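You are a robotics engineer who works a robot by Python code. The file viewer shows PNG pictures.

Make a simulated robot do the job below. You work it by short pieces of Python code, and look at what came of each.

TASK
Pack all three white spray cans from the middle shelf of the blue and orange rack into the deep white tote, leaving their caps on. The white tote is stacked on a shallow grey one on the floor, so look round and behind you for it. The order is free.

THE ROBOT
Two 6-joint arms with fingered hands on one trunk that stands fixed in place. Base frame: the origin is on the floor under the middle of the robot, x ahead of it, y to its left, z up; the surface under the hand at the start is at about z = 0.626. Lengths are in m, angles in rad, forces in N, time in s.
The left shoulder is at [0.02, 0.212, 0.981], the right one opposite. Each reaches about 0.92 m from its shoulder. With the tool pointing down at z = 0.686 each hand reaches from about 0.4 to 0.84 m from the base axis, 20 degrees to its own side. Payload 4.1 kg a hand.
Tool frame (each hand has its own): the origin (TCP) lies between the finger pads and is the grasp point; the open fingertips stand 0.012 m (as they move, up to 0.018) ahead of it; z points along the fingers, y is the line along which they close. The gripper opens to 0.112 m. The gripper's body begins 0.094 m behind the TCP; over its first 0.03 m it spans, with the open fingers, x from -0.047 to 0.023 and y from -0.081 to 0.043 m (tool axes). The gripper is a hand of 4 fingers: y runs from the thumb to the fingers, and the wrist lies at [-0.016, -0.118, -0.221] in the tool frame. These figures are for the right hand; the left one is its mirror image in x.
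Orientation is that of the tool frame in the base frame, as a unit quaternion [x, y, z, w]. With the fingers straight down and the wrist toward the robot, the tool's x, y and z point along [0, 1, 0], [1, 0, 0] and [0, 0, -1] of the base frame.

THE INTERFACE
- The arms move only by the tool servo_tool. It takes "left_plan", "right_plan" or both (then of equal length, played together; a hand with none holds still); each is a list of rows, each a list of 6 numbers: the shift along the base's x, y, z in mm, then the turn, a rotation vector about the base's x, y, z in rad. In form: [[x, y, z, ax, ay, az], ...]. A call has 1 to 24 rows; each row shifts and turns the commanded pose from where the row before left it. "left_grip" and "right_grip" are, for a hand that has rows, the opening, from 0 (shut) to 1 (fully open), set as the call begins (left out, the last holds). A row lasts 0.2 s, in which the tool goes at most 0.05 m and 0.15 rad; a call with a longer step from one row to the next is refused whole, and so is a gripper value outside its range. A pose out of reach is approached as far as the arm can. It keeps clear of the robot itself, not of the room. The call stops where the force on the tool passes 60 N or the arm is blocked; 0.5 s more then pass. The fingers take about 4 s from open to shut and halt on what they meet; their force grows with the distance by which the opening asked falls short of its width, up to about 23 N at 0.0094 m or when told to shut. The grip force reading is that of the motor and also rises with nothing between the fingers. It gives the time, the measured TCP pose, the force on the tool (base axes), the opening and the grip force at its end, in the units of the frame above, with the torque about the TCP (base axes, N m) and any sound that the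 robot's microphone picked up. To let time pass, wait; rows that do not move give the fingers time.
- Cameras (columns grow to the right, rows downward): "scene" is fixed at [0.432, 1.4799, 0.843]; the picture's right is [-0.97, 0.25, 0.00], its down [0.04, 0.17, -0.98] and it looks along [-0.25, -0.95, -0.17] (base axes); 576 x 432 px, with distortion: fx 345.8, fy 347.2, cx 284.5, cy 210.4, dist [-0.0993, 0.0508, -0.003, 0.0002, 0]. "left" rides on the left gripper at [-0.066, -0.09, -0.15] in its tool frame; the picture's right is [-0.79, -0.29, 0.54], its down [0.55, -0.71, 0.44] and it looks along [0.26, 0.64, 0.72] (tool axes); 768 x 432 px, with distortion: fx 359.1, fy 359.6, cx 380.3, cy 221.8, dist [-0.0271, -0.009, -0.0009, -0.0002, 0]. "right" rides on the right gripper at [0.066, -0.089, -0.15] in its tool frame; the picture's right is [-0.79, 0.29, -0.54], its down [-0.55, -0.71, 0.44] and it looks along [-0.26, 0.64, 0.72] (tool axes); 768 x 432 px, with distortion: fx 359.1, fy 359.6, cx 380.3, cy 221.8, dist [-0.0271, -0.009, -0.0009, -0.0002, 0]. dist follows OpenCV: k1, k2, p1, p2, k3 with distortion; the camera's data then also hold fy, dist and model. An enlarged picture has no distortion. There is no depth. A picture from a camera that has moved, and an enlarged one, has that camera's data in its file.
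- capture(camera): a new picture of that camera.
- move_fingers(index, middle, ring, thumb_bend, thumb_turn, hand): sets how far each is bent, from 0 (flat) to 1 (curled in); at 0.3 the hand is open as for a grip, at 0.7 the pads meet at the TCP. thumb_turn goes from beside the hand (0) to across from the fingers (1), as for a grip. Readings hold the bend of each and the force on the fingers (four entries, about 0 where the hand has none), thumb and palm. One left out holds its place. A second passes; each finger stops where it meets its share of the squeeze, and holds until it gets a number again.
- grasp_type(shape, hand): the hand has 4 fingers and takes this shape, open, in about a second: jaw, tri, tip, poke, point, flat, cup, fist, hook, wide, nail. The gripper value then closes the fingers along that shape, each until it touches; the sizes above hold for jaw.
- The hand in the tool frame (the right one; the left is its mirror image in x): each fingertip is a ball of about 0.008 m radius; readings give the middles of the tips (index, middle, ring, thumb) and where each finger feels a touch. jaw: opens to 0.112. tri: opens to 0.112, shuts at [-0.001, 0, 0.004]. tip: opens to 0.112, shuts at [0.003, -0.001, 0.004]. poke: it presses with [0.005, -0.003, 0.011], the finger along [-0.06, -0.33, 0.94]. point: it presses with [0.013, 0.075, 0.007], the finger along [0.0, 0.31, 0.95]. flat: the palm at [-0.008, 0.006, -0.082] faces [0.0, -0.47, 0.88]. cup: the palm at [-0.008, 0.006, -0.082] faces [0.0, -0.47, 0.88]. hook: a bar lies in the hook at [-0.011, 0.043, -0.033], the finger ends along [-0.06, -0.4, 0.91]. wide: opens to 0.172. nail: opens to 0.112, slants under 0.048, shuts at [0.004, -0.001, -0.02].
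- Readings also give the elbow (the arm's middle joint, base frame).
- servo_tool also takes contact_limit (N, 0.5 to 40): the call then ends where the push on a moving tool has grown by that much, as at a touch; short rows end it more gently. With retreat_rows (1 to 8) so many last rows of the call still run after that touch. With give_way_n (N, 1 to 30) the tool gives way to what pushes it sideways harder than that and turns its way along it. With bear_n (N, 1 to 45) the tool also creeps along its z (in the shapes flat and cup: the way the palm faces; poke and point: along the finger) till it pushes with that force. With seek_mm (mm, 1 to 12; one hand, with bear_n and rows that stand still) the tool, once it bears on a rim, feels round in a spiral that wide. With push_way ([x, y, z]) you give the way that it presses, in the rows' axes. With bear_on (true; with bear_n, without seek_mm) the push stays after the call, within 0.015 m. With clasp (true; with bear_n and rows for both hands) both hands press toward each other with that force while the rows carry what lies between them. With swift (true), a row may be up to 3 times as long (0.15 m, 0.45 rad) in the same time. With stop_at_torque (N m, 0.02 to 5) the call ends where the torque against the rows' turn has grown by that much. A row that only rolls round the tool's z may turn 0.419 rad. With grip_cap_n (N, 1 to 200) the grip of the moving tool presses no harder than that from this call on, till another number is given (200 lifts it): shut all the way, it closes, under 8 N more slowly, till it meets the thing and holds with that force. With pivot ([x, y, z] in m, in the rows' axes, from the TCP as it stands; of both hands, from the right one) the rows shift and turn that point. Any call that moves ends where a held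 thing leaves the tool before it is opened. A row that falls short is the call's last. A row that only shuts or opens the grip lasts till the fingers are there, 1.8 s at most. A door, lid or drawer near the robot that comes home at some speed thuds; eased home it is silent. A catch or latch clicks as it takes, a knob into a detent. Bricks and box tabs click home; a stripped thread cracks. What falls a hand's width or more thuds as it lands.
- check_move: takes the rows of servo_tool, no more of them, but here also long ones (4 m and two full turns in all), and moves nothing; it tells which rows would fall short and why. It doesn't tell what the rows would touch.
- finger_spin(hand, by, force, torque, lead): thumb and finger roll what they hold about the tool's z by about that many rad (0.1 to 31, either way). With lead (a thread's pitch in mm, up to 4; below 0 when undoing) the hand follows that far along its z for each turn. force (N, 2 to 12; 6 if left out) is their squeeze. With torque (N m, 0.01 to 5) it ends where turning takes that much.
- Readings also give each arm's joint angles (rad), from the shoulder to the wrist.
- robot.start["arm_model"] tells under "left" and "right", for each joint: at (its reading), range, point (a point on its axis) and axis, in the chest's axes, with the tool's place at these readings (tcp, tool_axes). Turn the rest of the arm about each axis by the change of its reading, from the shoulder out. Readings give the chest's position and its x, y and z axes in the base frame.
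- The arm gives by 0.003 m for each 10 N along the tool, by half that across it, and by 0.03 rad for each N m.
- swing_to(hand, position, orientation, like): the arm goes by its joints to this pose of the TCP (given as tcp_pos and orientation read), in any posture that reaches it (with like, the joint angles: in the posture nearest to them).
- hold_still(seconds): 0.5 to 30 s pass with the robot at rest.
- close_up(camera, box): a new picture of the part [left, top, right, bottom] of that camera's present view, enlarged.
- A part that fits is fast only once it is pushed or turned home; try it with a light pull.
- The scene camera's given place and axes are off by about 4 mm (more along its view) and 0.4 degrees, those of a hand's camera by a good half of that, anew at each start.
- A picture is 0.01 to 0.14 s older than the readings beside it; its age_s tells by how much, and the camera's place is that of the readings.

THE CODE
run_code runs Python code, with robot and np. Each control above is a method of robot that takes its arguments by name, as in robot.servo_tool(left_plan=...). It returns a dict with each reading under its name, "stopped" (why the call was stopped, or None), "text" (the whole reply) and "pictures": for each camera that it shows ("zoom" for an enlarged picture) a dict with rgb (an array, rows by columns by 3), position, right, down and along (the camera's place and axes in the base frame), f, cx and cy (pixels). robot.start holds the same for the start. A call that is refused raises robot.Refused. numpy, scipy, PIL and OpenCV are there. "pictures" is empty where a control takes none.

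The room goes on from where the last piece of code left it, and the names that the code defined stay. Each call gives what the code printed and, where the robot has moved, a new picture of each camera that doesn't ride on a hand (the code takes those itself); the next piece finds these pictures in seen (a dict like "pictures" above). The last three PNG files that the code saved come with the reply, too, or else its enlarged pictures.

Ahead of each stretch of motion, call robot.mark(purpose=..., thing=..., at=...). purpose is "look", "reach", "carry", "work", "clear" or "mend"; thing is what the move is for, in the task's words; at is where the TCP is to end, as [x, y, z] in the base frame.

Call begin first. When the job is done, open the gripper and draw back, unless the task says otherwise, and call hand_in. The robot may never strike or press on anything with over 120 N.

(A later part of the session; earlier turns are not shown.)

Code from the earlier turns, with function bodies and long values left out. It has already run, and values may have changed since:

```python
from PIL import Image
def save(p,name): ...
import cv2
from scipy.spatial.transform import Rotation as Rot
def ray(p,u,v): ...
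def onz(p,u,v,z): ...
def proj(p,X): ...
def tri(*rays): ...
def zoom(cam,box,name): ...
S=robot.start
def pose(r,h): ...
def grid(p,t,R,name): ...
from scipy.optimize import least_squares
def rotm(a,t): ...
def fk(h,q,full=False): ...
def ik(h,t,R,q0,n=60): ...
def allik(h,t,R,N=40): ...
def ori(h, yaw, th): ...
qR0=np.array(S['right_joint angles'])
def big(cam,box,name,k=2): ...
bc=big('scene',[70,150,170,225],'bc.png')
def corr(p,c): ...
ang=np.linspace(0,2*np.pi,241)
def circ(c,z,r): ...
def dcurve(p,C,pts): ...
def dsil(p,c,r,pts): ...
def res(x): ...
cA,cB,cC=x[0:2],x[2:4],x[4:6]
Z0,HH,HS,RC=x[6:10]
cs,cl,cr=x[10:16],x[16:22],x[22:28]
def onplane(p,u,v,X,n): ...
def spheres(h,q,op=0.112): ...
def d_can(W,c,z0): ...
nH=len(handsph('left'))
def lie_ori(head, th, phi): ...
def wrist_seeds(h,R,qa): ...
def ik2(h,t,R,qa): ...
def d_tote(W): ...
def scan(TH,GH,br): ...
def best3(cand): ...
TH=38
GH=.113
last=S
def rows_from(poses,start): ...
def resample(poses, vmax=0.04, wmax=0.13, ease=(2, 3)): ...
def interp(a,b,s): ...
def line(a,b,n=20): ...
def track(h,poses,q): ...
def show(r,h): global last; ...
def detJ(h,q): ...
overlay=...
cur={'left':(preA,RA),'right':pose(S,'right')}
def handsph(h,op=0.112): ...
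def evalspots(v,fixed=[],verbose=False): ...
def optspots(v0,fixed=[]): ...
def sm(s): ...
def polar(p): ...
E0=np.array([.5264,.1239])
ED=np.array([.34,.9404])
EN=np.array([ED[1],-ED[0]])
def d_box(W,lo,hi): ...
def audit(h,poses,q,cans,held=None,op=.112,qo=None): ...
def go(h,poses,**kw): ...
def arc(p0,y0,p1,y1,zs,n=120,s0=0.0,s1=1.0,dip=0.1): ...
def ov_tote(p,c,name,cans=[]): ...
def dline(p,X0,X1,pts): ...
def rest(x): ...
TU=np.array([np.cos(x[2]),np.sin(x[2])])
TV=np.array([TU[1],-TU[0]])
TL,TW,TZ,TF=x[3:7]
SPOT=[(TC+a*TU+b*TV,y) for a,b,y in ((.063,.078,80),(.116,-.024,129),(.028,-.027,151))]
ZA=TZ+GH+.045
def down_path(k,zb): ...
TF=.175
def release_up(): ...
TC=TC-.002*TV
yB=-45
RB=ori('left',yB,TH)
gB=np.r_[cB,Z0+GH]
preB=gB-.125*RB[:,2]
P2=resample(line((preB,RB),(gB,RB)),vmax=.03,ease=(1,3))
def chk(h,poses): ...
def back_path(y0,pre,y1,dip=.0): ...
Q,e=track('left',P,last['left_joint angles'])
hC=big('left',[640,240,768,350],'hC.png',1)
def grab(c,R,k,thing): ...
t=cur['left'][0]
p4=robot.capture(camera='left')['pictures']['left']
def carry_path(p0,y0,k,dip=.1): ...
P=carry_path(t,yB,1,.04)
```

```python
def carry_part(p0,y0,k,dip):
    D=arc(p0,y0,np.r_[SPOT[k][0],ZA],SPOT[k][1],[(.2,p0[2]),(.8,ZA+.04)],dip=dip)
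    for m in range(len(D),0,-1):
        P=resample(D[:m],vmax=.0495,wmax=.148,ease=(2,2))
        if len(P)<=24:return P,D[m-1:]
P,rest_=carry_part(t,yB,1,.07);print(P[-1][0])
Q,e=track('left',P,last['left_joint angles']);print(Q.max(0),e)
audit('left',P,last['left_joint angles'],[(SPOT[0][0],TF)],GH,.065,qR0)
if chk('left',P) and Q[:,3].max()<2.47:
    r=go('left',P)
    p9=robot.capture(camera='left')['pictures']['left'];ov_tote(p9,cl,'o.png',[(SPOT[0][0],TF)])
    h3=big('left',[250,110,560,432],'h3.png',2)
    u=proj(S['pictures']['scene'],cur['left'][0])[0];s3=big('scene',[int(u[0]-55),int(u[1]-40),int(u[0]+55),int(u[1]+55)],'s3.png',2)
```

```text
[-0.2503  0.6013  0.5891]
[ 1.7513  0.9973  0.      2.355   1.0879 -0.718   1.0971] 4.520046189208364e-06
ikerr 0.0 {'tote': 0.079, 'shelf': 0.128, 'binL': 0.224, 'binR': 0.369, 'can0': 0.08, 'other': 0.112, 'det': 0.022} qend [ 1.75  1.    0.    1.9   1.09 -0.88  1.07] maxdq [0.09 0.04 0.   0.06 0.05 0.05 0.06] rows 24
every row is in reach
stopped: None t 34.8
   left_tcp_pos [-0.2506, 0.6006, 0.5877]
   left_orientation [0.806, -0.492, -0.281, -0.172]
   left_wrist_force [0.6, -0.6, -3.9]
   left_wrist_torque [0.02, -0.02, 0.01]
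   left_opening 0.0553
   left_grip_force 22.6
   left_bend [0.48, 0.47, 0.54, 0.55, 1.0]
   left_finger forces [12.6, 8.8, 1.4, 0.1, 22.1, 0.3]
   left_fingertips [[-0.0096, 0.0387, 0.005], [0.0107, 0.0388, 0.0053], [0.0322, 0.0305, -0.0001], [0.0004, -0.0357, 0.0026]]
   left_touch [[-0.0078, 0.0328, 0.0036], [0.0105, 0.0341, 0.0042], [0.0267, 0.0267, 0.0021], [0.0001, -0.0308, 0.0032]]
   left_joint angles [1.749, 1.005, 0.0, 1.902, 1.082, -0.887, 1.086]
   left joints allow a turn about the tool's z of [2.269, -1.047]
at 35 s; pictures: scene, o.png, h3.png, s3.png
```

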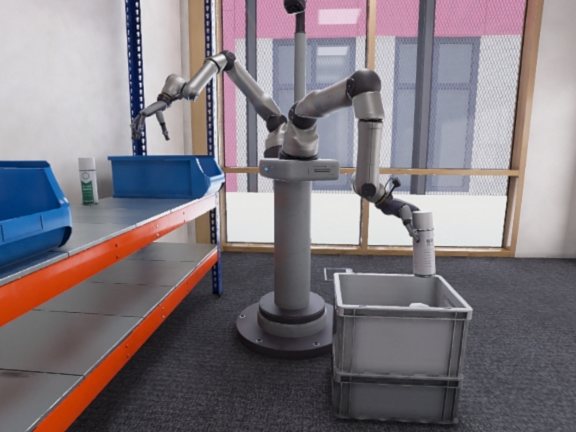

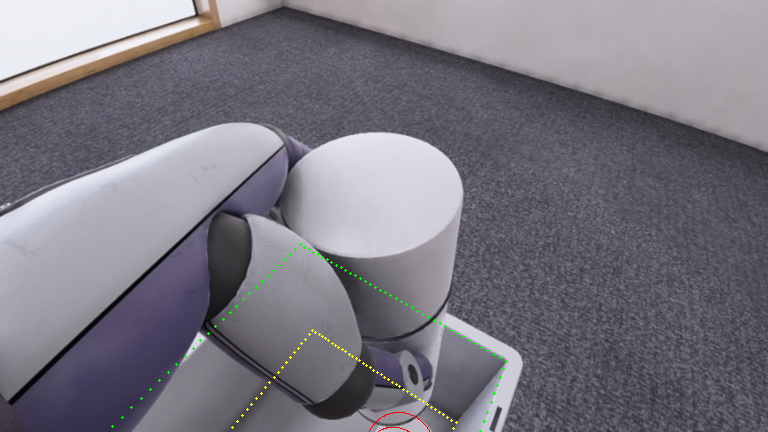

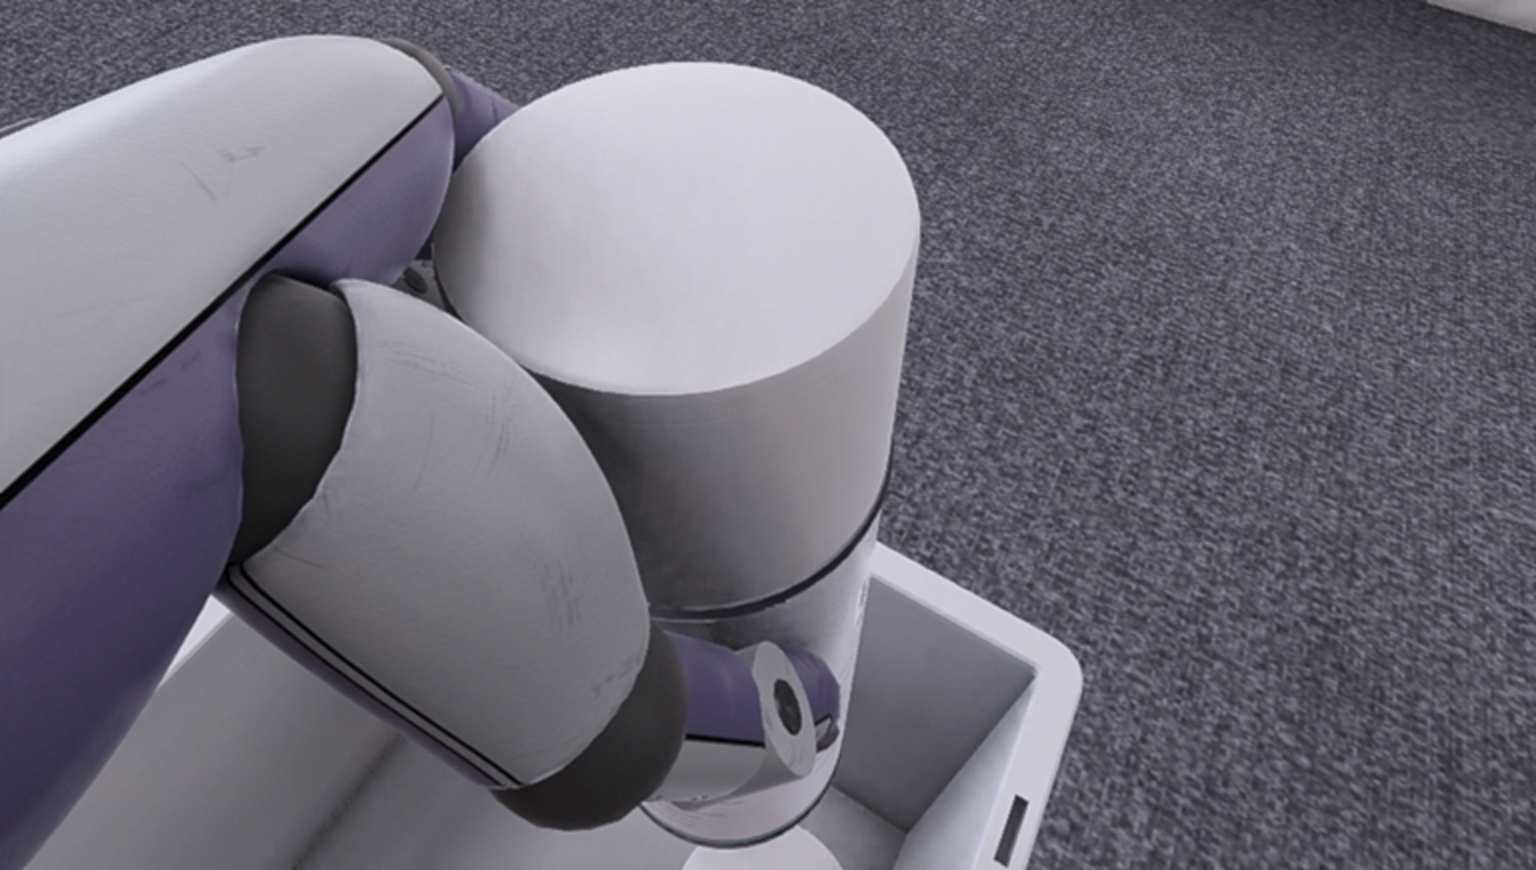

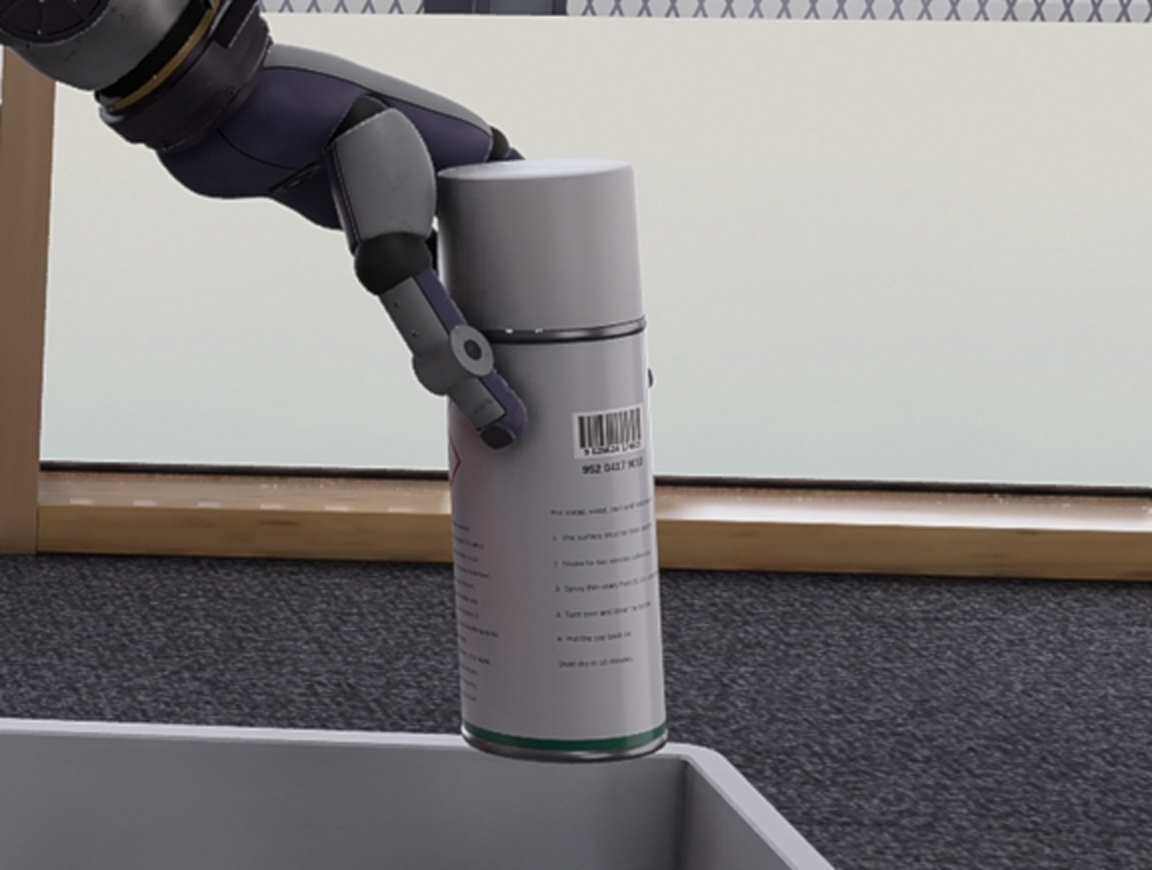

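```python
def circ3(b,M,h,r): return b+(M@np.stack([r*np.cos(ang),r*np.sin(ang),np.full_like(ang,h)])).T
def fit_held(p,top,seam,base,t):
    def rs(x):
        b=x[:3];M=Rot.from_rotvec([x[3],x[4],0]).as_matrix()
        return np.r_[dcurve(p,circ3(b,M,HH,x[5]),top),dcurve(p,circ3(b,M,HS,RC),seam),dcurve(p,circ3(b,M,.001,RC),base),(x[5]-.0305)/.0003]
    f=least_squares(rs,np.r_[t-[0,0,GH],0,0,.0305],x_scale=.01);print(f.x,np.abs(f.fun).max())
    return f.x[:3],Rot.from_rotvec([f.x[3],f.x[4],0]).as_matrix()
t,R=pose(last,'left')
b,M=fit_held(corr(h3,cl),[(700,62),(800,80),(880,135),(920,220),(890,295),(800,362),(650,394),(560,383),(436,260),(470,155),(570,85)],[(660,613),(730,611),(800,587),(850,547),(880,503)],[(660,826),(700,843),(740,847),(785,831),(820,800)],t)
print('base-tcp',b-t,'axis',M[:,2],'lean',np.degrees(np.arccos(M[2,2])))
im=s3['rgb'].copy()
for h_ in (0,HS,HH):cv2.polylines(im,[proj(corr(s3,cs),circ3(b,M,h_,RC)).round().astype(np.int32)],False,(255,0,0),1)
Image.fromarray(im).save('s3.png')
bT,aT=R.T@(b-t),R.T@M[:,2];print(bT,aT)
def place_pose(c,yaw,zb):
    R=ori('left',yaw,TH);a=R@aT;w=np.cross(a,[0,0,1]);R=Rot.from_rotvec(w/np.linalg.norm(w)*np.arccos(a[2])).as_matrix()@R
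    return np.r_[c,zb]-R@bT,R
for a_,b_,yaw in ((.116,-.024,129),(.116,-.03,125),(.114,-.035,122),(.11,-.04,120)):
    c=TC+a_*TU+b_*TV;pp=place_pose(c,yaw,TF);q,e=ik('left',*pp,[1.89,1.88,0,.61,1.58,-.74,.5]);W=spheres('left',q,.09);d=d_tote(W)
    print(a_,b_,yaw,q.round(2),round(e,4),d[:nH].min().round(3),d[nH:].min().round(3),d_can(W,SPOT[0][0],TF).min().round(3))
```

```text
[-0.2591  0.6163  0.4662  0.1207  0.0502  0.0312] 3.6051365475327573
base-tcp [-0.0085  0.0157 -0.1215] axis [ 0.05   -0.1204  0.9915] lean 7.490849015719804
[0.0616 0.0005 0.1062] [-0.515   0.0097 -0.8571]
0.116 -0.024 129 [ 1.91  1.8   0.    0.69  1.69 -0.69  0.32] 0.0 0.022 0.078 0.022
0.116 -0.03 125 [ 1.91  1.8   0.    0.76  1.53 -0.67  0.43] 0.0 0.015 0.075 0.028
0.114 -0.035 122 [ 1.91  1.79  0.    0.81  1.41 -0.66  0.53] 0.0 0.01 0.064 0.033
0.11 -0.04 120 [ 1.91  1.79  0.    0.86  1.31 -0.67  0.61] 0.0 0.004 0.054 0.038
at 35 s; pictures: s3.png
```

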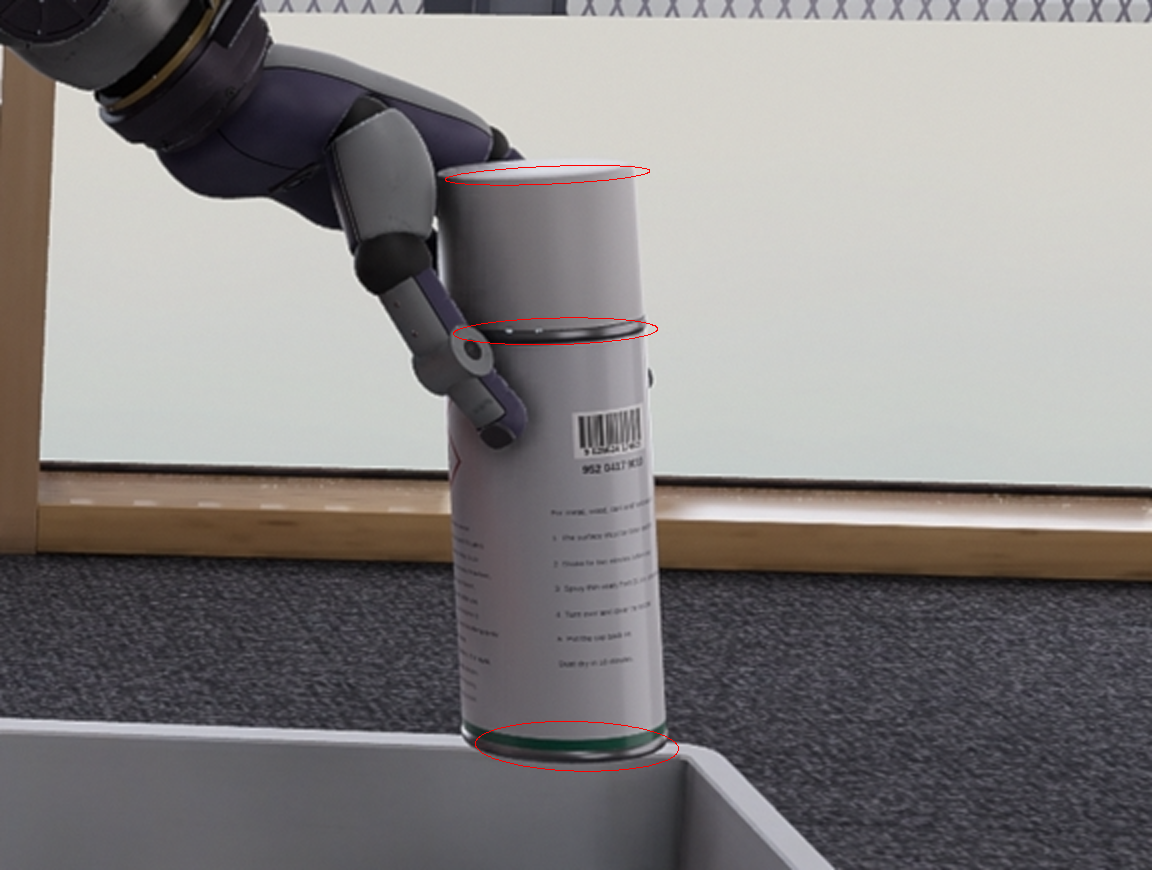

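```python
def descent(k,zb):
    c,y=SPOT[k];p0,R0=cur['left'];p2,R2=place_pose(c,y,TZ-.005);p1=np.r_[p2[:2],p2[2]+.7*(p0[2]-p2[2])]
    D=[((1-s)**2*p0+2*s*(1-s)*p1+s*s*p2,interp((p0,R0),(p2,R2),s)[1]) for s in np.linspace(0,1,30)]
    return resample(D+line((p2,R2),place_pose(c,y,zb)),vmax=.038,ease=(1,3))
SPOT[1]=(TC+.116*TU-.025*TV,129)
P=descent(1,TF+.009)
audit('left',P,last['left_joint angles'],[(SPOT[0][0],TF)],.1,.065)
def lower(P,thing):
    if not chk('left',P+[(P[-1][0]-[0,0,.025],P[-1][1])]):return
    robot.mark(purpose='carry',thing=thing,at=(P[-1][0]-[0,0,.014]).round(3).tolist())
    r=go('left',P)
    if r['stopped'] is None and r['left_wrist_force'][2]<-1.5:
        t,R=cur['left'];r=go('left',[(t-[0,0,.003*i],R) for i in range(1,11)],contact_limit=3)
lower(P,'second white spray can')
p6=robot.capture(camera='left')['pictures']['left'];ov_tote(p6,cl,'o.png',[(SPOT[1][0],TF)])
z=big('scene',[320,200,490,340],'z.png');ov_tote(z,cs,'z.png')
```

```text
ikerr 0.0 {'tote': 0.023, 'shelf': 0.647, 'binL': 0.689, 'binR': 0.789, 'can0': 0.028, 'det': 0.025} qend [ 1.91  1.77  0.    0.76  1.65 -0.69  0.37] maxdq [0.07 0.11 0.   0.16 0.13 0.07 0.13] rows 11
every row is in reach
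stopped: None t 37.5
   left_tcp_pos [-0.3168, 0.5585, 0.3058]
   left_orientation [0.869, -0.416, -0.244, -0.112]
   left_wrist_force [-0.7, -0.4, -3.8]
   left_wrist_torque [0.02, 0.03, -0.02]
   left_opening 0.0553
   left_grip_force 23.4
   left_bend [0.48, 0.47, 0.54, 0.55, 1.0]
   left_finger forces [12.7, 8.6, 1.2, 0.0, 22.2, 0.6]
   left_fingertips [[-0.0096, 0.0387, 0.005], [0.0107, 0.0388, 0.0053], [0.0322, 0.0305, -0.0001], [0.0004, -0.0357, 0.0026]]
   left_touch [[-0.009, 0.033, 0.0032], [0.0103, 0.0343, 0.0053], [0.0264, 0.0269, 0.0022], [-0.0001, -0.031, 0.0032]]
   left_joint angles [1.913, 1.773, 0.0, 0.747, 1.648, -0.686, 0.374]
   left joints allow a turn about the tool's z of [2.618, -1.047]
stopped: stopped in row 6 (left hand): the force on the tool changed by as much as was asked; the commanded pose now lies on the row's line, as far along as the tool got t 39.1
   left_tcp_pos [-0.3165, 0.5579, 0.296]
   left_orientation [0.869, -0.416, -0.244, -0.112]
   left_wrist_force [0.0, -0.8, -2.9]
   left_wrist_torque [-0.02, -0.01, 0.02]
   left_opening 0.0553
   left_grip_force 23.2
   left_bend [0.48, 0.47, 0.54, 0.55, 1.0]
   left_finger forces [12.9, 8.6, 1.2, 0.0, 21.9, 0.2]
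   left_fingertips [[-0.0096, 0.0387, 0.005], [0.0107, 0.0388, 0.0053], [0.0322, 0.0305, -0.0001], [0.0004, -0.0357, 0.0026]]
   left_touch [[-0.0081, 0.033, 0.0045], [0.0101, 0.0343, 0.0051], [0.0272, 0.0268, 0.002], [0.0003, -0.0306, 0.0037]]
   left_joint angles [1.915, 1.817, 0.0, 0.668, 1.689, -0.688, 0.318]
   left joints allow a turn about the tool's z of [2.618, -1.047]
   stopped in row 6 (left hand) the force on the tool changed by as much as was asked; the commanded pose now lies on the row's line, as far along as the tool got
at 39 s; pictures: scene, o.png, z.png
```

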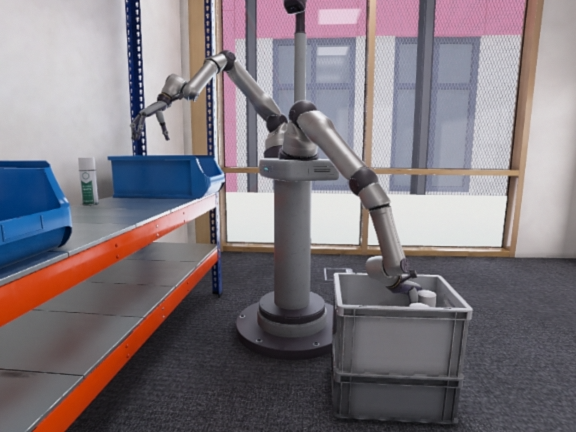

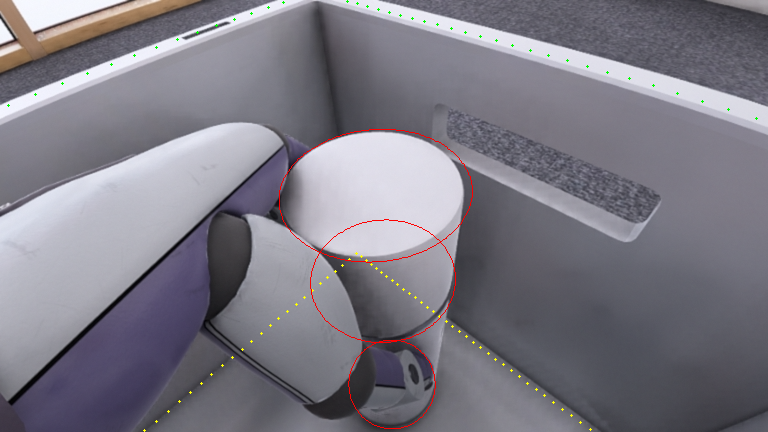

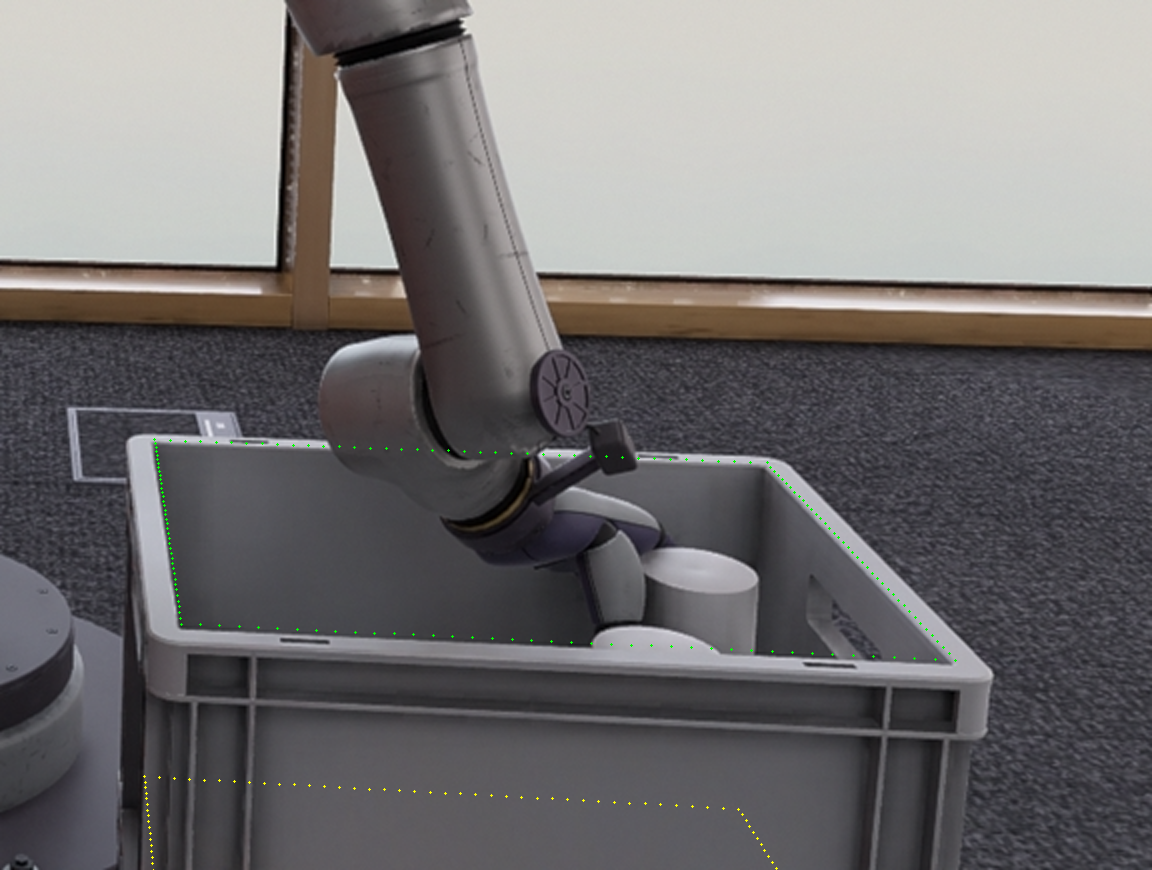

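```python
def release_up(zt=.47):
    t,R=cur['left'];n=R[:,2]*[1,1,0];n/=np.linalg.norm(n)
    top=np.r_[t[:2],zt]-.006*n;mid=t+[0,0,.015]-.005*n
    robot.mark(purpose='clear',thing='white spray can in the white tote',at=top.round(3).tolist())
    r=robot.servo_tool(left_plan=[[0]*6],left_grip=0.8);show(r,'left')
    if max(r['left_finger forces'])<.8:
        r=go('left',resample(line((t,R),(mid,R))+line((mid,R),(top,R)),vmax=.04,ease=(2,1)))
release_up()
p7=robot.capture(camera='left')['pictures']['left'];ov_tote(p7,cl,'o.png',[(SPOT[0][0],TF),(SPOT[1][0],TF)])
z=big('scene',[320,200,490,340],'z.png');ov_tote(z,cs,'z.png')
hc=corr(hC,cl);sc=corr(bc,cs)
f=least_squares(lambda c:np.r_[dcurve(hc,circ(c,Z0+.001,RC),[(478,220),(495,260),(535,303),(585,335),(640,353),(690,352)])/4,dsil(sc,c,RC,[(107,270),(139,590),(305,270),(335,590)])/4],cC);print(cC,f.x,f.fun)
cC=f.x
print('right bin',[onz(corr(S['pictures']['scene'],cs),*u,Z0) for u in((199,199),(165,199))],onz(sc,1100,560,Z0),onz(sc,790,555,Z0))
```

```text
stopped: None t 40.5
   left_tcp_pos [-0.3165, 0.5579, 0.2961]
   left_orientation [0.869, -0.416, -0.244, -0.112]
   left_wrist_force [0.5, -0.3, -0.5]
   left_mean force [0.05, -0.17, -0.97]
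   left_wrist_torque [-0.01, 0.0, -0.01]
   left_opening 0.0924
   left_grip_force 0.0
   left_bend [0.37, 0.37, 0.38, 0.37, 0.98]
   left_finger forces [0.0, 0.0, 0.1, 0.0, 0.0, 0.1]
   left_fingertips [[-0.011, 0.0531, 0.0054], [0.0108, 0.0542, 0.0055], [0.033, 0.0524, 0.0005], [0.0002, -0.0542, 0.002]]
   left_joint angles [1.915, 1.817, 0.0, 0.668, 1.689, -0.688, 0.318]
   left joints allow a turn about the tool's z of [2.618, -1.047]
stopped: None t 42.0
   left_tcp_pos [-0.3133, 0.5556, 0.4696]
   left_orientation [0.869, -0.416, -0.244, -0.113]
   left_wrist_force [0.1, -0.7, 0.1]
   left_wrist_torque [-0.02, -0.01, 0.02]
   left_opening 0.0919
   left_grip_force 0.0
   left_bend [0.37, 0.38, 0.38, 0.37, 0.98]
   left_finger forces [0.1, 0.1, 0.0, 0.0, 0.0, 0.0]
   left_fingertips [[-0.011, 0.0531, 0.0054], [0.011, 0.0528, 0.0051], [0.033, 0.0524, 0.0005], [0.0002, -0.0542, 0.002]]
   left_joint angles [1.906, 1.285, 0.0, 1.506, 1.33, -0.71, 0.792]
   left joints allow a turn about the tool's z of [2.269, -1.047]
[ 0.8708 -0.0987] [ 0.8719 -0.1037] [ 0.3897 -0.0389 -0.4614 -0.412   0.1306  0.025   0.0795  0.0638 -0.2948
 -0.1241]
right bin [array([ 0.4106, -0.1599,  0.6276]), array([ 0.5675, -0.1989,  0.6276])] [ 0.5669 -0.211   0.6276] [ 0.6986 -0.2605  0.6276]
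at 42 s; pictures: scene, o.png, z.png
```

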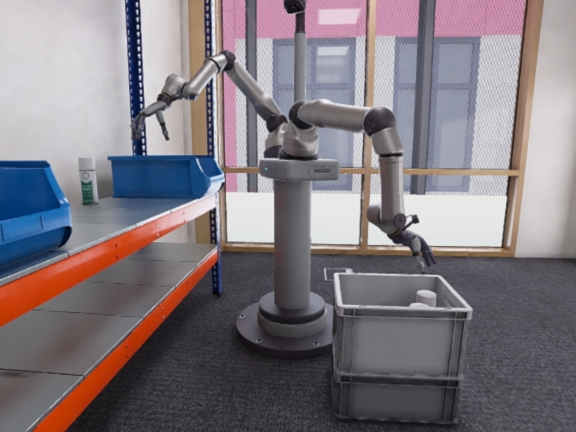

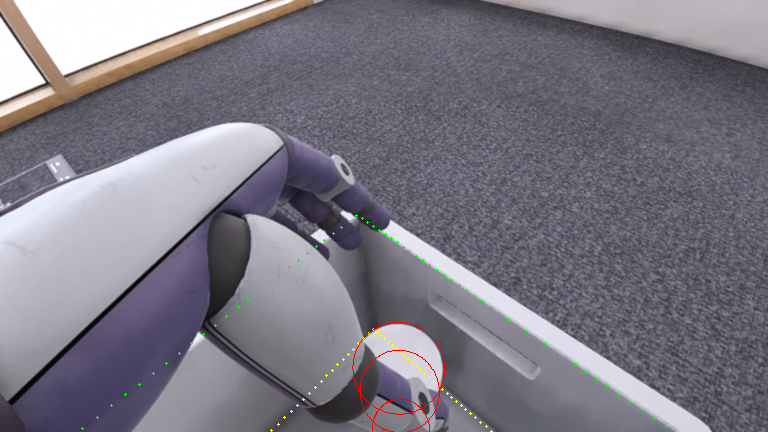

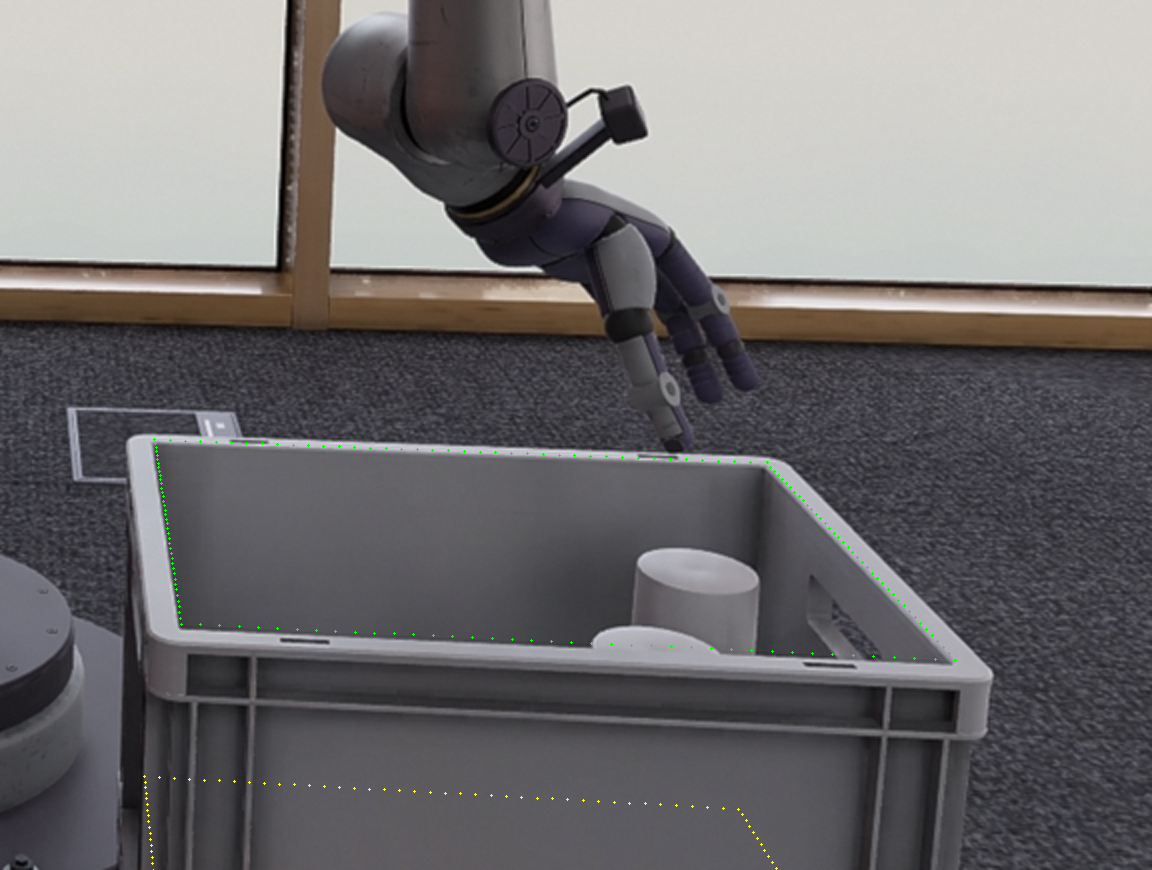

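```python
zb=big('scene',[70,110,240,230],'zb.png')
pr2=robot.capture(camera='right')['pictures']['right'];overlay(pr2,cr,[(cC,Z0)],'o.png')
```

```text
at 42 s; pictures: zb.png, o.png
```

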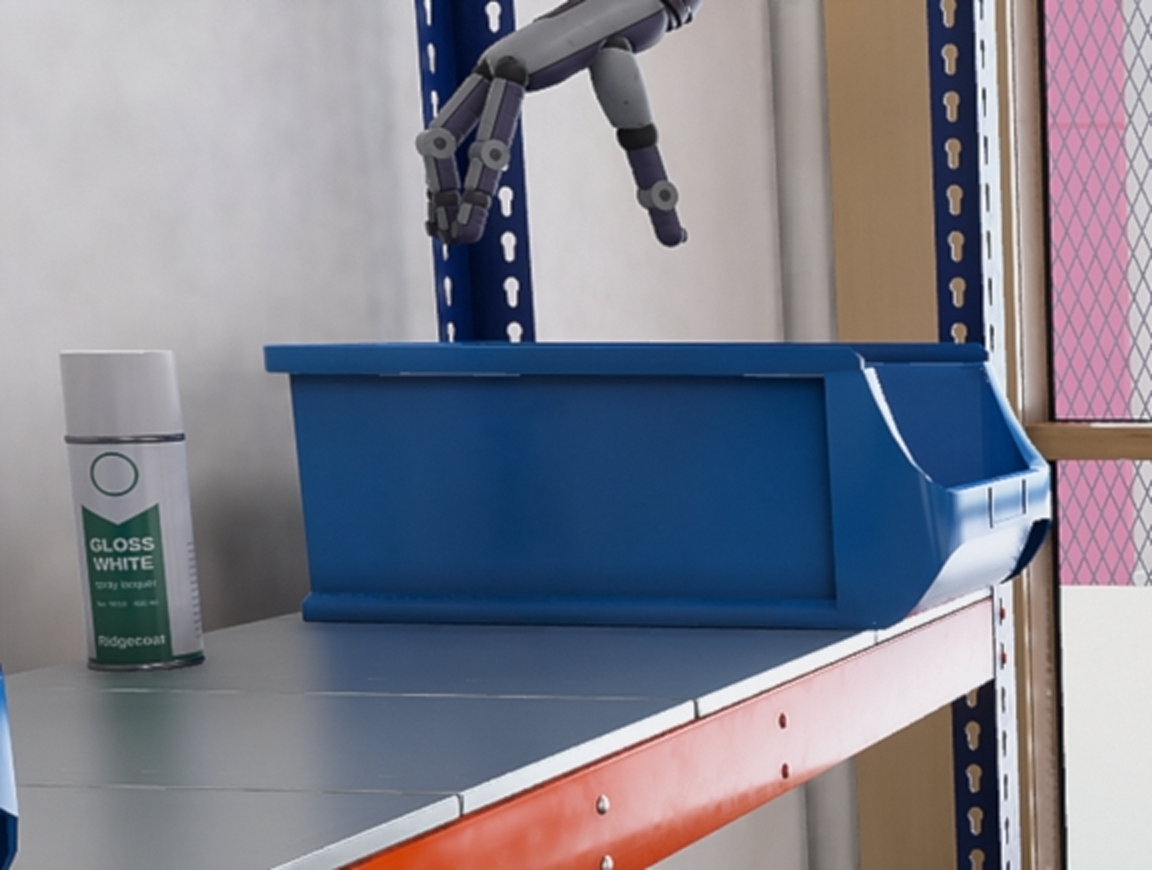

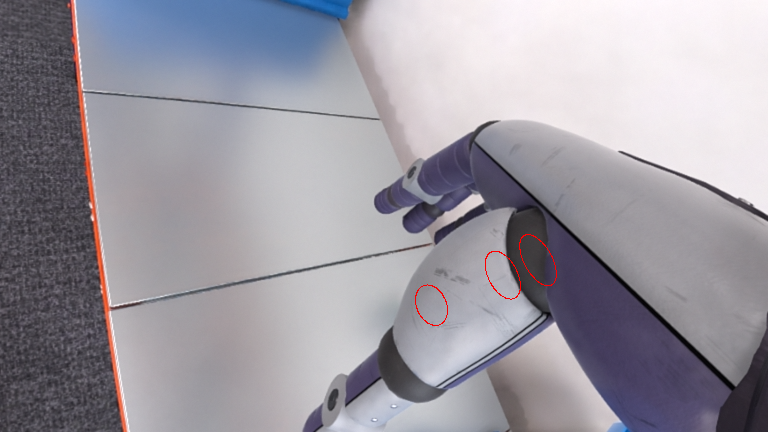

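```python
zb_=corr(zb,cs)
def sh(X): return np.array([(X[:2]-E0)@ED,(X[:2]-E0)@EN,X[2]])
b0,b1=onz(zb_,303,621,Z0),onz(zb_,870,630,Z0);print(sh(b0),sh(b1),'seams',sh(onz(zb_,460,795,Z0)),sh(onz(zb_,695,700,Z0)),sh(onz(zb_,873,630,Z0)))
print('hand cam seams',sh(onz(corr(pr2,cr),85,91,Z0)),sh(onz(corr(pr2,cr),112,307,Z0)))
print('bin corner',sh(tri(ray(zb_,263,347),ray(corr(pr2,cr),625,423))[0]))
print([sh(onplane(zb_,*u,b1,np.r_[ED,0])) for u in((263,347),(850,346),(920,475),(950,490))])
def d_binR(W): return np.minimum(d_box(W,[-.62,.02,0],[-.295,.49,.835]),d_box(W,[-.62,-.05,0],[-.295,.49,.76]))
qC=[-.1,1.5,0,.7,0,0,0]
for gh in (.113,.122):
  for th in (55,60,65,70,75,80):
    for yaw in (20,25,30,35,40,45):
        for q in ik2('right',np.r_[cC,Z0+gh],ori('right',yaw,th),qC):
            W=spheres('right',q);d=d_binR(W)
            if q[3]>.3 and gh>.12:print(gh,th,yaw,q.round(2),'bin',d.min().round(3),d.argmin()-nH,'det',round(detJ('right',q),4))
print(detJ('right',qR0))
```

```text
[-0.3055  0.4262  0.6276] [-0.3008 -0.0041  0.6276] seams [ 0.2727 -0.0076  0.6276] [ 0.0041 -0.0053  0.6276] [-0.301  -0.0062  0.6276]
hand cam seams [ 0.2667 -0.0018  0.6276] [-0.0013 -0.0004  0.6276]
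bin corner [-0.2958  0.4298  0.8238]
[array([-0.3008,  0.4362,  0.8269]), array([-0.3008,  0.002 ,  0.8289]), array([-0.3008, -0.0451,  0.7388]), array([-0.3008, -0.0664,  0.7284])]
0.122 55 30 [-0.09  1.57  0.    0.31  1.77 -0.44 -0.81] bin 0.06 12 det -0.0092
0.122 55 35 [-0.06  1.54  0.    0.37  1.81 -0.33 -0.89] bin 0.064 1 det -0.0086
0.122 55 40 [-0.01  1.53  0.    0.39  1.97 -0.23 -1.1 ] bin 0.047 1 det -0.0068
0.122 55 45 [ 0.05  1.52  0.    0.43  2.38 -0.11 -1.56] bin 0.012 3 det -0.0045
0.122 60 20 [-0.09  1.57  0.    0.8  -2.22  0.72 -2.86] bin 0.035 9 det 0.0193
0.122 60 25 [-0.05  1.53  0.    0.86 -2.37  0.65 -2.78] bin 0.021 8 det 0.0209
0.122 60 25 [-0.13  1.61  0.    0.31  1.54 -0.5  -0.49] bin 0.058 12 det -0.01
0.122 60 30 [-0.01  1.5   0.    0.88 -2.51  0.56 -2.71] bin 0.005 7 det 0.0202
0.122 60 30 [-0.1   1.56  0.    0.4   1.47 -0.41 -0.45] bin 0.067 12 det -0.0101
0.122 60 35 [ 0.03  1.49  0.    0.86 -2.67  0.47 -2.62] bin -0.01 6 det 0.0175
0.122 60 35 [-0.08  1.53  0.    0.44  1.45 -0.3  -0.47] bin 0.053 1 det -0.0081
0.122 60 40 [-0.04  1.52  0.    0.44  1.53 -0.19 -0.6 ] bin 0.036 1 det -0.0052
0.122 60 45 [ 0.04  1.52  0.    0.44  2.05 -0.04 -1.18] bin 0.013 3 det -0.0027
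0.122 65 20 [-0.07  1.58  0.    0.81 -2.37  0.75 -2.69] bin 0.021 9 det 0.021
0.122 65 25 [-0.03  1.54  0.    0.86 -2.52  0.68 -2.61] bin 0.006 8 det 0.0221
0.122 65 25 [-0.14  1.61  0.    0.38  1.29 -0.5  -0.18] bin 0.06 12 det -0.0111
0.122 65 30 [ 0.01  1.52  0.    0.87 -2.67  0.6  -2.53] bin -0.01 7 det 0.021
0.122 65 30 [-0.12  1.57  0.    0.46  1.17 -0.42 -0.08] bin 0.066 1 det -0.0105
0.122 65 35 [ 0.05  1.51  0.    0.84 -2.84  0.5  -2.43] bin -0.022 7 det 0.0179
0.122 65 35 [-0.1   1.54  0.    0.51  1.04 -0.33  0.01] bin 0.047 1 det -0.0082
0.122 65 40 [-0.08  1.53  0.    0.53  0.88 -0.25  0.13] bin 0.028 1 det -0.0053
0.122 65 45 [-0.07  1.53  0.    0.55  0.58 -0.19  0.39] bin 0.009 2 det -0.0032
0.122 70 20 [-0.05  1.61  0.    0.8  -2.49  0.78 -2.54] bin 0.007 9 det 0.0214
0.122 70 25 [-0.01  1.57  0.    0.84 -2.64  0.72 -2.46] bin -0.007 8 det 0.0224
0.122 70 25 [-0.15  1.63  0.    0.42  1.06 -0.53  0.1 ] bin 0.056 12 det -0.0116
0.122 70 30 [ 0.03  1.55  0.    0.84 -2.8   0.64 -2.38] bin -0.02 8 det 0.0212
0.122 70 30 [-0.13  1.59  0.    0.51  0.9  -0.47  0.24] bin 0.061 1 det -0.0114
0.122 70 35 [-0.11  1.57  0.    0.57  0.71 -0.41  0.4 ] bin 0.041 2 det -0.0101
0.122 70 40 [-0.09  1.55  0.    0.61  0.47 -0.36  0.59] bin 0.019 2 det -0.009
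0.122 70 45 [-0.07  1.55  0.    0.65  0.18 -0.34  0.84] bin -0.001 2 det -0.0089
0.122 75 20 [-0.03  1.65  0.    0.75 -2.59  0.81 -2.43] bin -0.004 9 det 0.0204
0.122 75 25 [ 0.01  1.61  0.    0.79 -2.74  0.75 -2.34] bin -0.019 9 det 0.0217
0.122 75 25 [-0.15  1.66  0.    0.43  0.88 -0.57  0.33] bin 0.048 12 det -0.0117
0.122 75 30 [-0.13  1.62  0.    0.53  0.69 -0.53  0.49] bin 0.054 12 det -0.0124
0.122 75 35 [-0.11  1.6   0.    0.6   0.49 -0.49  0.65] bin 0.035 2 det -0.0123
0.122 75 40 [-0.08  1.58  0.    0.64  0.27 -0.46  0.83] bin 0.014 2 det -0.0121
0.122 75 45 [-0.06  1.58  0.    0.67  0.03 -0.45  1.03] bin -0.005 2 det -0.0121
0.122 80 20 [-0.01  1.71  0.    0.67 -2.67  0.84 -2.33] bin -0.018 10 det 0.0175
0.122 80 25 [ 0.03  1.66  0.    0.72 -2.82  0.78 -2.24] bin -0.029 9 det 0.0197
0.122 80 25 [-0.15  1.71  0.    0.4   0.74 -0.61  0.5 ] bin 0.038 12 det -0.0105
0.122 80 30 [-0.13  1.67  0.    0.51  0.55 -0.59  0.67] bin 0.042 12 det -0.0125
0.122 80 35 [-0.1   1.64  0.    0.58  0.36 -0.57  0.83] bin 0.031 2 det -0.0132
0.122 80 40 [-0.07  1.63  0.    0.63  0.15 -0.55  0.99] bin 0.011 2 det -0.0135
0.122 80 45 [-0.04  1.63  0.    0.65 -0.07 -0.53  1.17] bin -0.008 2 det -0.0132
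0.010588793995813887
at 42 s; pictures: none, as the robot has not moved
```

```python
def audit(h,poses,q,cans,held=None,op=.112,qo=None):
    Q,e=track(h,poses,q);D={}
    for q,(t,R) in zip(Q,poses):
        W=spheres(h,q,op)
        if held is not None: W=np.vstack([W]+[np.r_[t[:2],t[2]-held+z,RC] for z in np.linspace(0.01,.19,7)])
        d=dict(tote=d_tote(W).min(),shelf=d_box(W[:nH+13],[-.8,-.01,0],[1,.48,Z0]).min(),binL=d_box(W,[.53,-.07,0],[1,.48,.835]).min(),binR=d_box(W,[-.65,-.03,0],[-.295,.44,.83]).min(),back=(.465-(W[:,:2]-E0)@EN-W[:,3]).min())
        for i,(c,z) in enumerate(cans):d['can%d'%i]=d_can(W,c,z).min()
        if qo is not None:
            O=spheres('right' if h=='left' else 'left',qo);d['other']=(np.linalg.norm(W[:,None,:3]-O[None,:,:3],axis=2)-W[:,None,3]-O[None,:,3]).min()
        d['det']=abs(detJ(h,q))
        for k in d:D[k]=min(D.get(k,9),round(float(d[k]),3))
    print('ikerr',round(e,4),D,'qend',Q[-1].round(2),'maxdq',np.abs(np.diff(Q,axis=0)).max(0).round(2),'rows',len(poses));return Q[-1]
GC=.118;RCc=ori('right',31,70);gC=np.r_[cC,Z0+GC];nC=np.array([np.cos(np.radians(31)),np.sin(np.radians(31)),0])
preC=gC-.07*nC-.012*RCc[:,1]+[0,0,.065]
qpC,e=ik('right',preC,RCc,[-.2,1.2,0,1,.9,-.4,.2]);print(qpC,e)
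qR=np.array(last['right_joint angles']);cur['right']=pose(last,'right')
dense=[fk('right',qR+(qpC-qR)*s) for s in np.linspace(0,1,80)]
audit('right',dense,qR,[(cC,Z0)]);PC=resample(dense);print(np.array([p[0] for p in PC]))
audit('right',PC,qR,[(cC,Z0)])
PC2=resample(line((preC,RCc),(gC,RCc)),vmax=.025,ease=(1,3));q=audit('right',PC2,qpC,[(cC,Z0)])
cD=E0+.06*ED+.17*EN;gD=np.r_[cD,Z0+GC];RD=ori('right',50,70);print(cD)
PC3=resample(line((gC+[0,0,.03],RCc),(gD+[0,0,.02],RD)));q=audit('right',PC3,q,[],GC,.065)
outD=np.array([.6,-.05,.9]);m=gD-.08*RD[:,2]+[0,0,.02]
PC4=resample(line((gD,RD),(m,RD))+line((m,RD),(outD,ori('right',40,70))));qout=audit('right',PC4,q,[(cD,Z0)])
chk('right',PC);chk('right',PC+PC2)
RDl=ori('left',-45,TH);gDl=np.r_[cD,Z0+GH]
audit('left',line((gDl-.125*RDl[:,2],RDl),(gDl,RDl),5),[0,.6,0,2,.5,-.6,.3],[(cD,Z0)],None,.112,qout)
```

```text
[-0.158   1.2296  0.      1.2405  0.5597 -0.7514  0.6552] 1.2542566363668369e-06
ikerr 0.0 {'tote': 0.842, 'shelf': 0.142, 'binL': 0.515, 'binR': 0.013, 'back': 0.053, 'can0': -0.006, 'det': 0.0} qend [-0.16  1.23  0.    1.24  0.56 -0.75  0.66] maxdq [0.   0.01 0.   0.01 0.03 0.01 0.01] rows 80
[[ 0.5934  0.0034  0.8979]
 [ 0.5991  0.0112  0.8922]
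 [ 0.6096  0.0221  0.8855]
 [ 0.6227  0.0313  0.8809]
 [ 0.638   0.0379  0.8777]
 [ 0.6553  0.0415  0.8756]
 [ 0.6741  0.0416  0.8741]
 [ 0.6937  0.0379  0.8725]
 [ 0.7136  0.0302  0.8706]
 [ 0.733   0.0186  0.8677]
 [ 0.7513  0.0032  0.8637]
 [ 0.7678 -0.0157  0.8582]
 [ 0.7819 -0.0375  0.8509]
 [ 0.793  -0.0618  0.8418]
 [ 0.8009 -0.088   0.8307]
 [ 0.8044 -0.1085  0.8212]
 [ 0.8055 -0.1225  0.8143]
 [ 0.8057 -0.1295  0.8106]]
ikerr 0.0 {'tote': 0.843, 'shelf': 0.142, 'binL': 0.516, 'binR': 0.013, 'back': 0.053, 'can0': -0.001, 'det': 0.001} qend [-0.16  1.23  0.    1.24  0.56 -0.75  0.66] maxdq [0.02 0.04 0.   0.04 0.12 0.07 0.03] rows 18
ikerr 0.0 {'tote': 0.799, 'shelf': 0.077, 'binL': 0.575, 'binR': 0.015, 'back': -0.0, 'can0': 0.017, 'det': 0.011} qend [-0.12  1.59  0.    0.51  0.86 -0.45  0.27] maxdq [0.01 0.09 0.   0.17 0.08 0.07 0.09] rows 6
[0.7067 0.1225]
ikerr 0.0 {'tote': 0.705, 'shelf': 0.097, 'binL': 0.437, 'binR': 0.061, 'back': 0.028, 'det': 0.016} qend [-0.49  1.4   0.    1.33  0.5  -0.88  0.79] maxdq [0.05 0.03 0.   0.14 0.09 0.08 0.11] rows 10
ikerr 0.0 {'tote': 0.696, 'shelf': 0.084, 'binL': 0.447, 'binR': 0.053, 'back': 0.228, 'can0': 0.02, 'det': 0.032} qend [-0.44  0.85  0.    2.13  0.55 -1.17  0.91] maxdq [0.01 0.09 0.   0.17 0.04 0.07 0.04] rows 9
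every row is in reach
every row is in reach
ikerr 0.0 {'tote': 0.736, 'shelf': 0.083, 'binL': 0.35, 'binR': 0.27, 'back': 0.248, 'can0': 0.006, 'other': 0.061, 'det': 0.019} qend [-0.14  1.08  0.    1.43  1.   -0.49 -0.16] maxdq [0.01 0.08 0.   0.09 0.04 0.02 0.05] rows 5
at 42 s; pictures: scene
```

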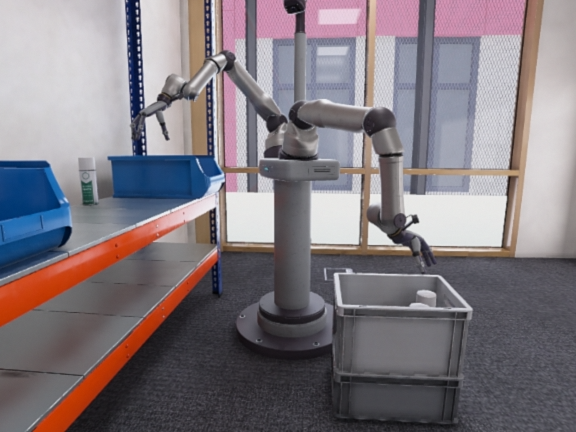

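```python
preC=gC-.07*nC-.008*RCc[:,1]+[0,0,.135]
qpC,e=ik('right',preC,RCc,[-.2,1.2,0,1,.9,-.4,.2]);print(qpC,e)
p0=cur['right'][0]
dense=[(p0+(preC-p0)*s,fk('right',qR+(qpC-qR)*s)[1]) for s in np.linspace(0,1,80)];dense[0]=cur['right']
PC=resample(dense,wmax=.14,ease=(1,2));audit('right',PC,qR,[(cC,Z0)])
PC2=resample(line((preC,RCc),(gC,RCc)),vmax=.028,ease=(1,3));q=audit('right',PC2,qpC,[(cC,Z0)],None,.103)
print(Rot.from_matrix(RCc@cur['right'][1].T).magnitude())
ok=chk('right',PC) and chk('right',PC+PC2)
```

```text
[-0.1871  1.0917  0.      1.2612  0.6793 -0.6671  0.5264] 3.43059207348492e-08
ikerr 0.1861 {'tote': 0.859, 'shelf': 0.218, 'binL': 0.568, 'binR': 0.024, 'back': 0.091, 'can0': 0.041, 'det': 0.007} qend [ 0.04  1.06  0.    1.58  2.86  0.86 -2.25] maxdq [0.06 0.03 0.   0.12 0.44 0.1  0.36] rows 16
ikerr 0.0 {'tote': 0.799, 'shelf': 0.077, 'binL': 0.578, 'binR': 0.036, 'back': 0.003, 'can0': 0.014, 'det': 0.011} qend [-0.12  1.59  0.    0.51  0.86 -0.45  0.27] maxdq [0.01 0.09 0.   0.14 0.05 0.04 0.06] rows 8
1.8476796837117586
right hand would fall short: row 13, 14, 15 (row 13: joint 4 at its end (1 is at the shoulder); short by 0.007 m and 0.087 rad; another posture of the arm reaches the last pose)
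at 42 s; pictures: scene
```

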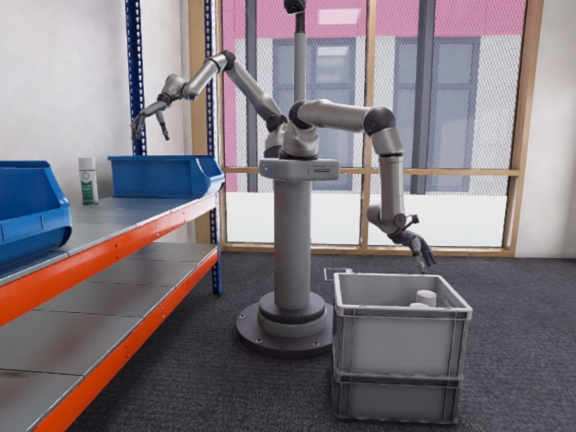

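```python
preC=gC-.078*nC-.01*RCc[:,1]+[0,0,.155]
qpC,e=ik('right',preC,RCc,[-.2,1.2,0,1,.9,-.4,.2]);print(qpC,e,preC)
dd=np.array([[d_can(W,cC,Z0).min(),d_box(W,[-.65,-.03,0],[-.295,.44,.83]).min()] for W in (spheres('right',qR+(qpC-qR)*s) for s in np.linspace(0,1,40))]).min(0);print(dd)
PC2=resample(line((preC,RCc),(gC,RCc)),vmax=.028,ease=(1,3));q=audit('right',PC2,qpC,[(cC,Z0)],None,.103)
if dd.min()>.035:
    robot.mark(purpose='reach',thing='third white spray can',at=gC.round(3).tolist())
    r=robot.swing_to(hand='right',position=preC.tolist(),orientation=Rot.from_matrix(RCc).as_quat().tolist(),like=qpC.tolist());show(r,'right');cur['right']=(preC,RCc)
    pc=robot.capture(camera='right')['pictures']['right'];overlay(pc,cr,[(cC,Z0)],'o.png')
```

```text
[-0.1968  1.0368  0.      1.3085  0.6989 -0.6657  0.5101] 3.3005137447600794e-08 [ 0.7999 -0.1353  0.9006]
[0.0586 0.0721]
ikerr 0.0 {'tote': 0.799, 'shelf': 0.077, 'binL': 0.578, 'binR': 0.037, 'back': 0.003, 'can0': 0.014, 'det': 0.011} qend [-0.12  1.59  0.    0.51  0.86 -0.45  0.27] maxdq [0.01 0.08 0.   0.13 0.05 0.04 0.06] rows 9
stopped: None t 45.0
   right_tcp_pos [0.7995, -0.1362, 0.9001]
   right_orientation [0.79, 0.221, 0.551, -0.154]
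   right_wrist_force [1.1, 0.3, 0.4]
   right_wrist_torque [0.03, 0.0, -0.04]
   right_opening 0.1121
   right_grip_force 0.1
   right_bend [0.3, 0.3, 0.3, 0.3, 0.97]
   right_finger forces [0.0, 0.1, 0.0, 0.0, 0.0, 0.1]
   right_fingertips [[0.0121, 0.0635, 0.005], [-0.0107, 0.0643, 0.0038], [-0.0344, 0.0635, 0.0004], [0.0, -0.0637, 0.0019]]
   right_joint angles [-0.194, 1.037, 0.0, 1.311, 0.691, -0.665, 0.513]
at 45 s; pictures: scene, o.png
```

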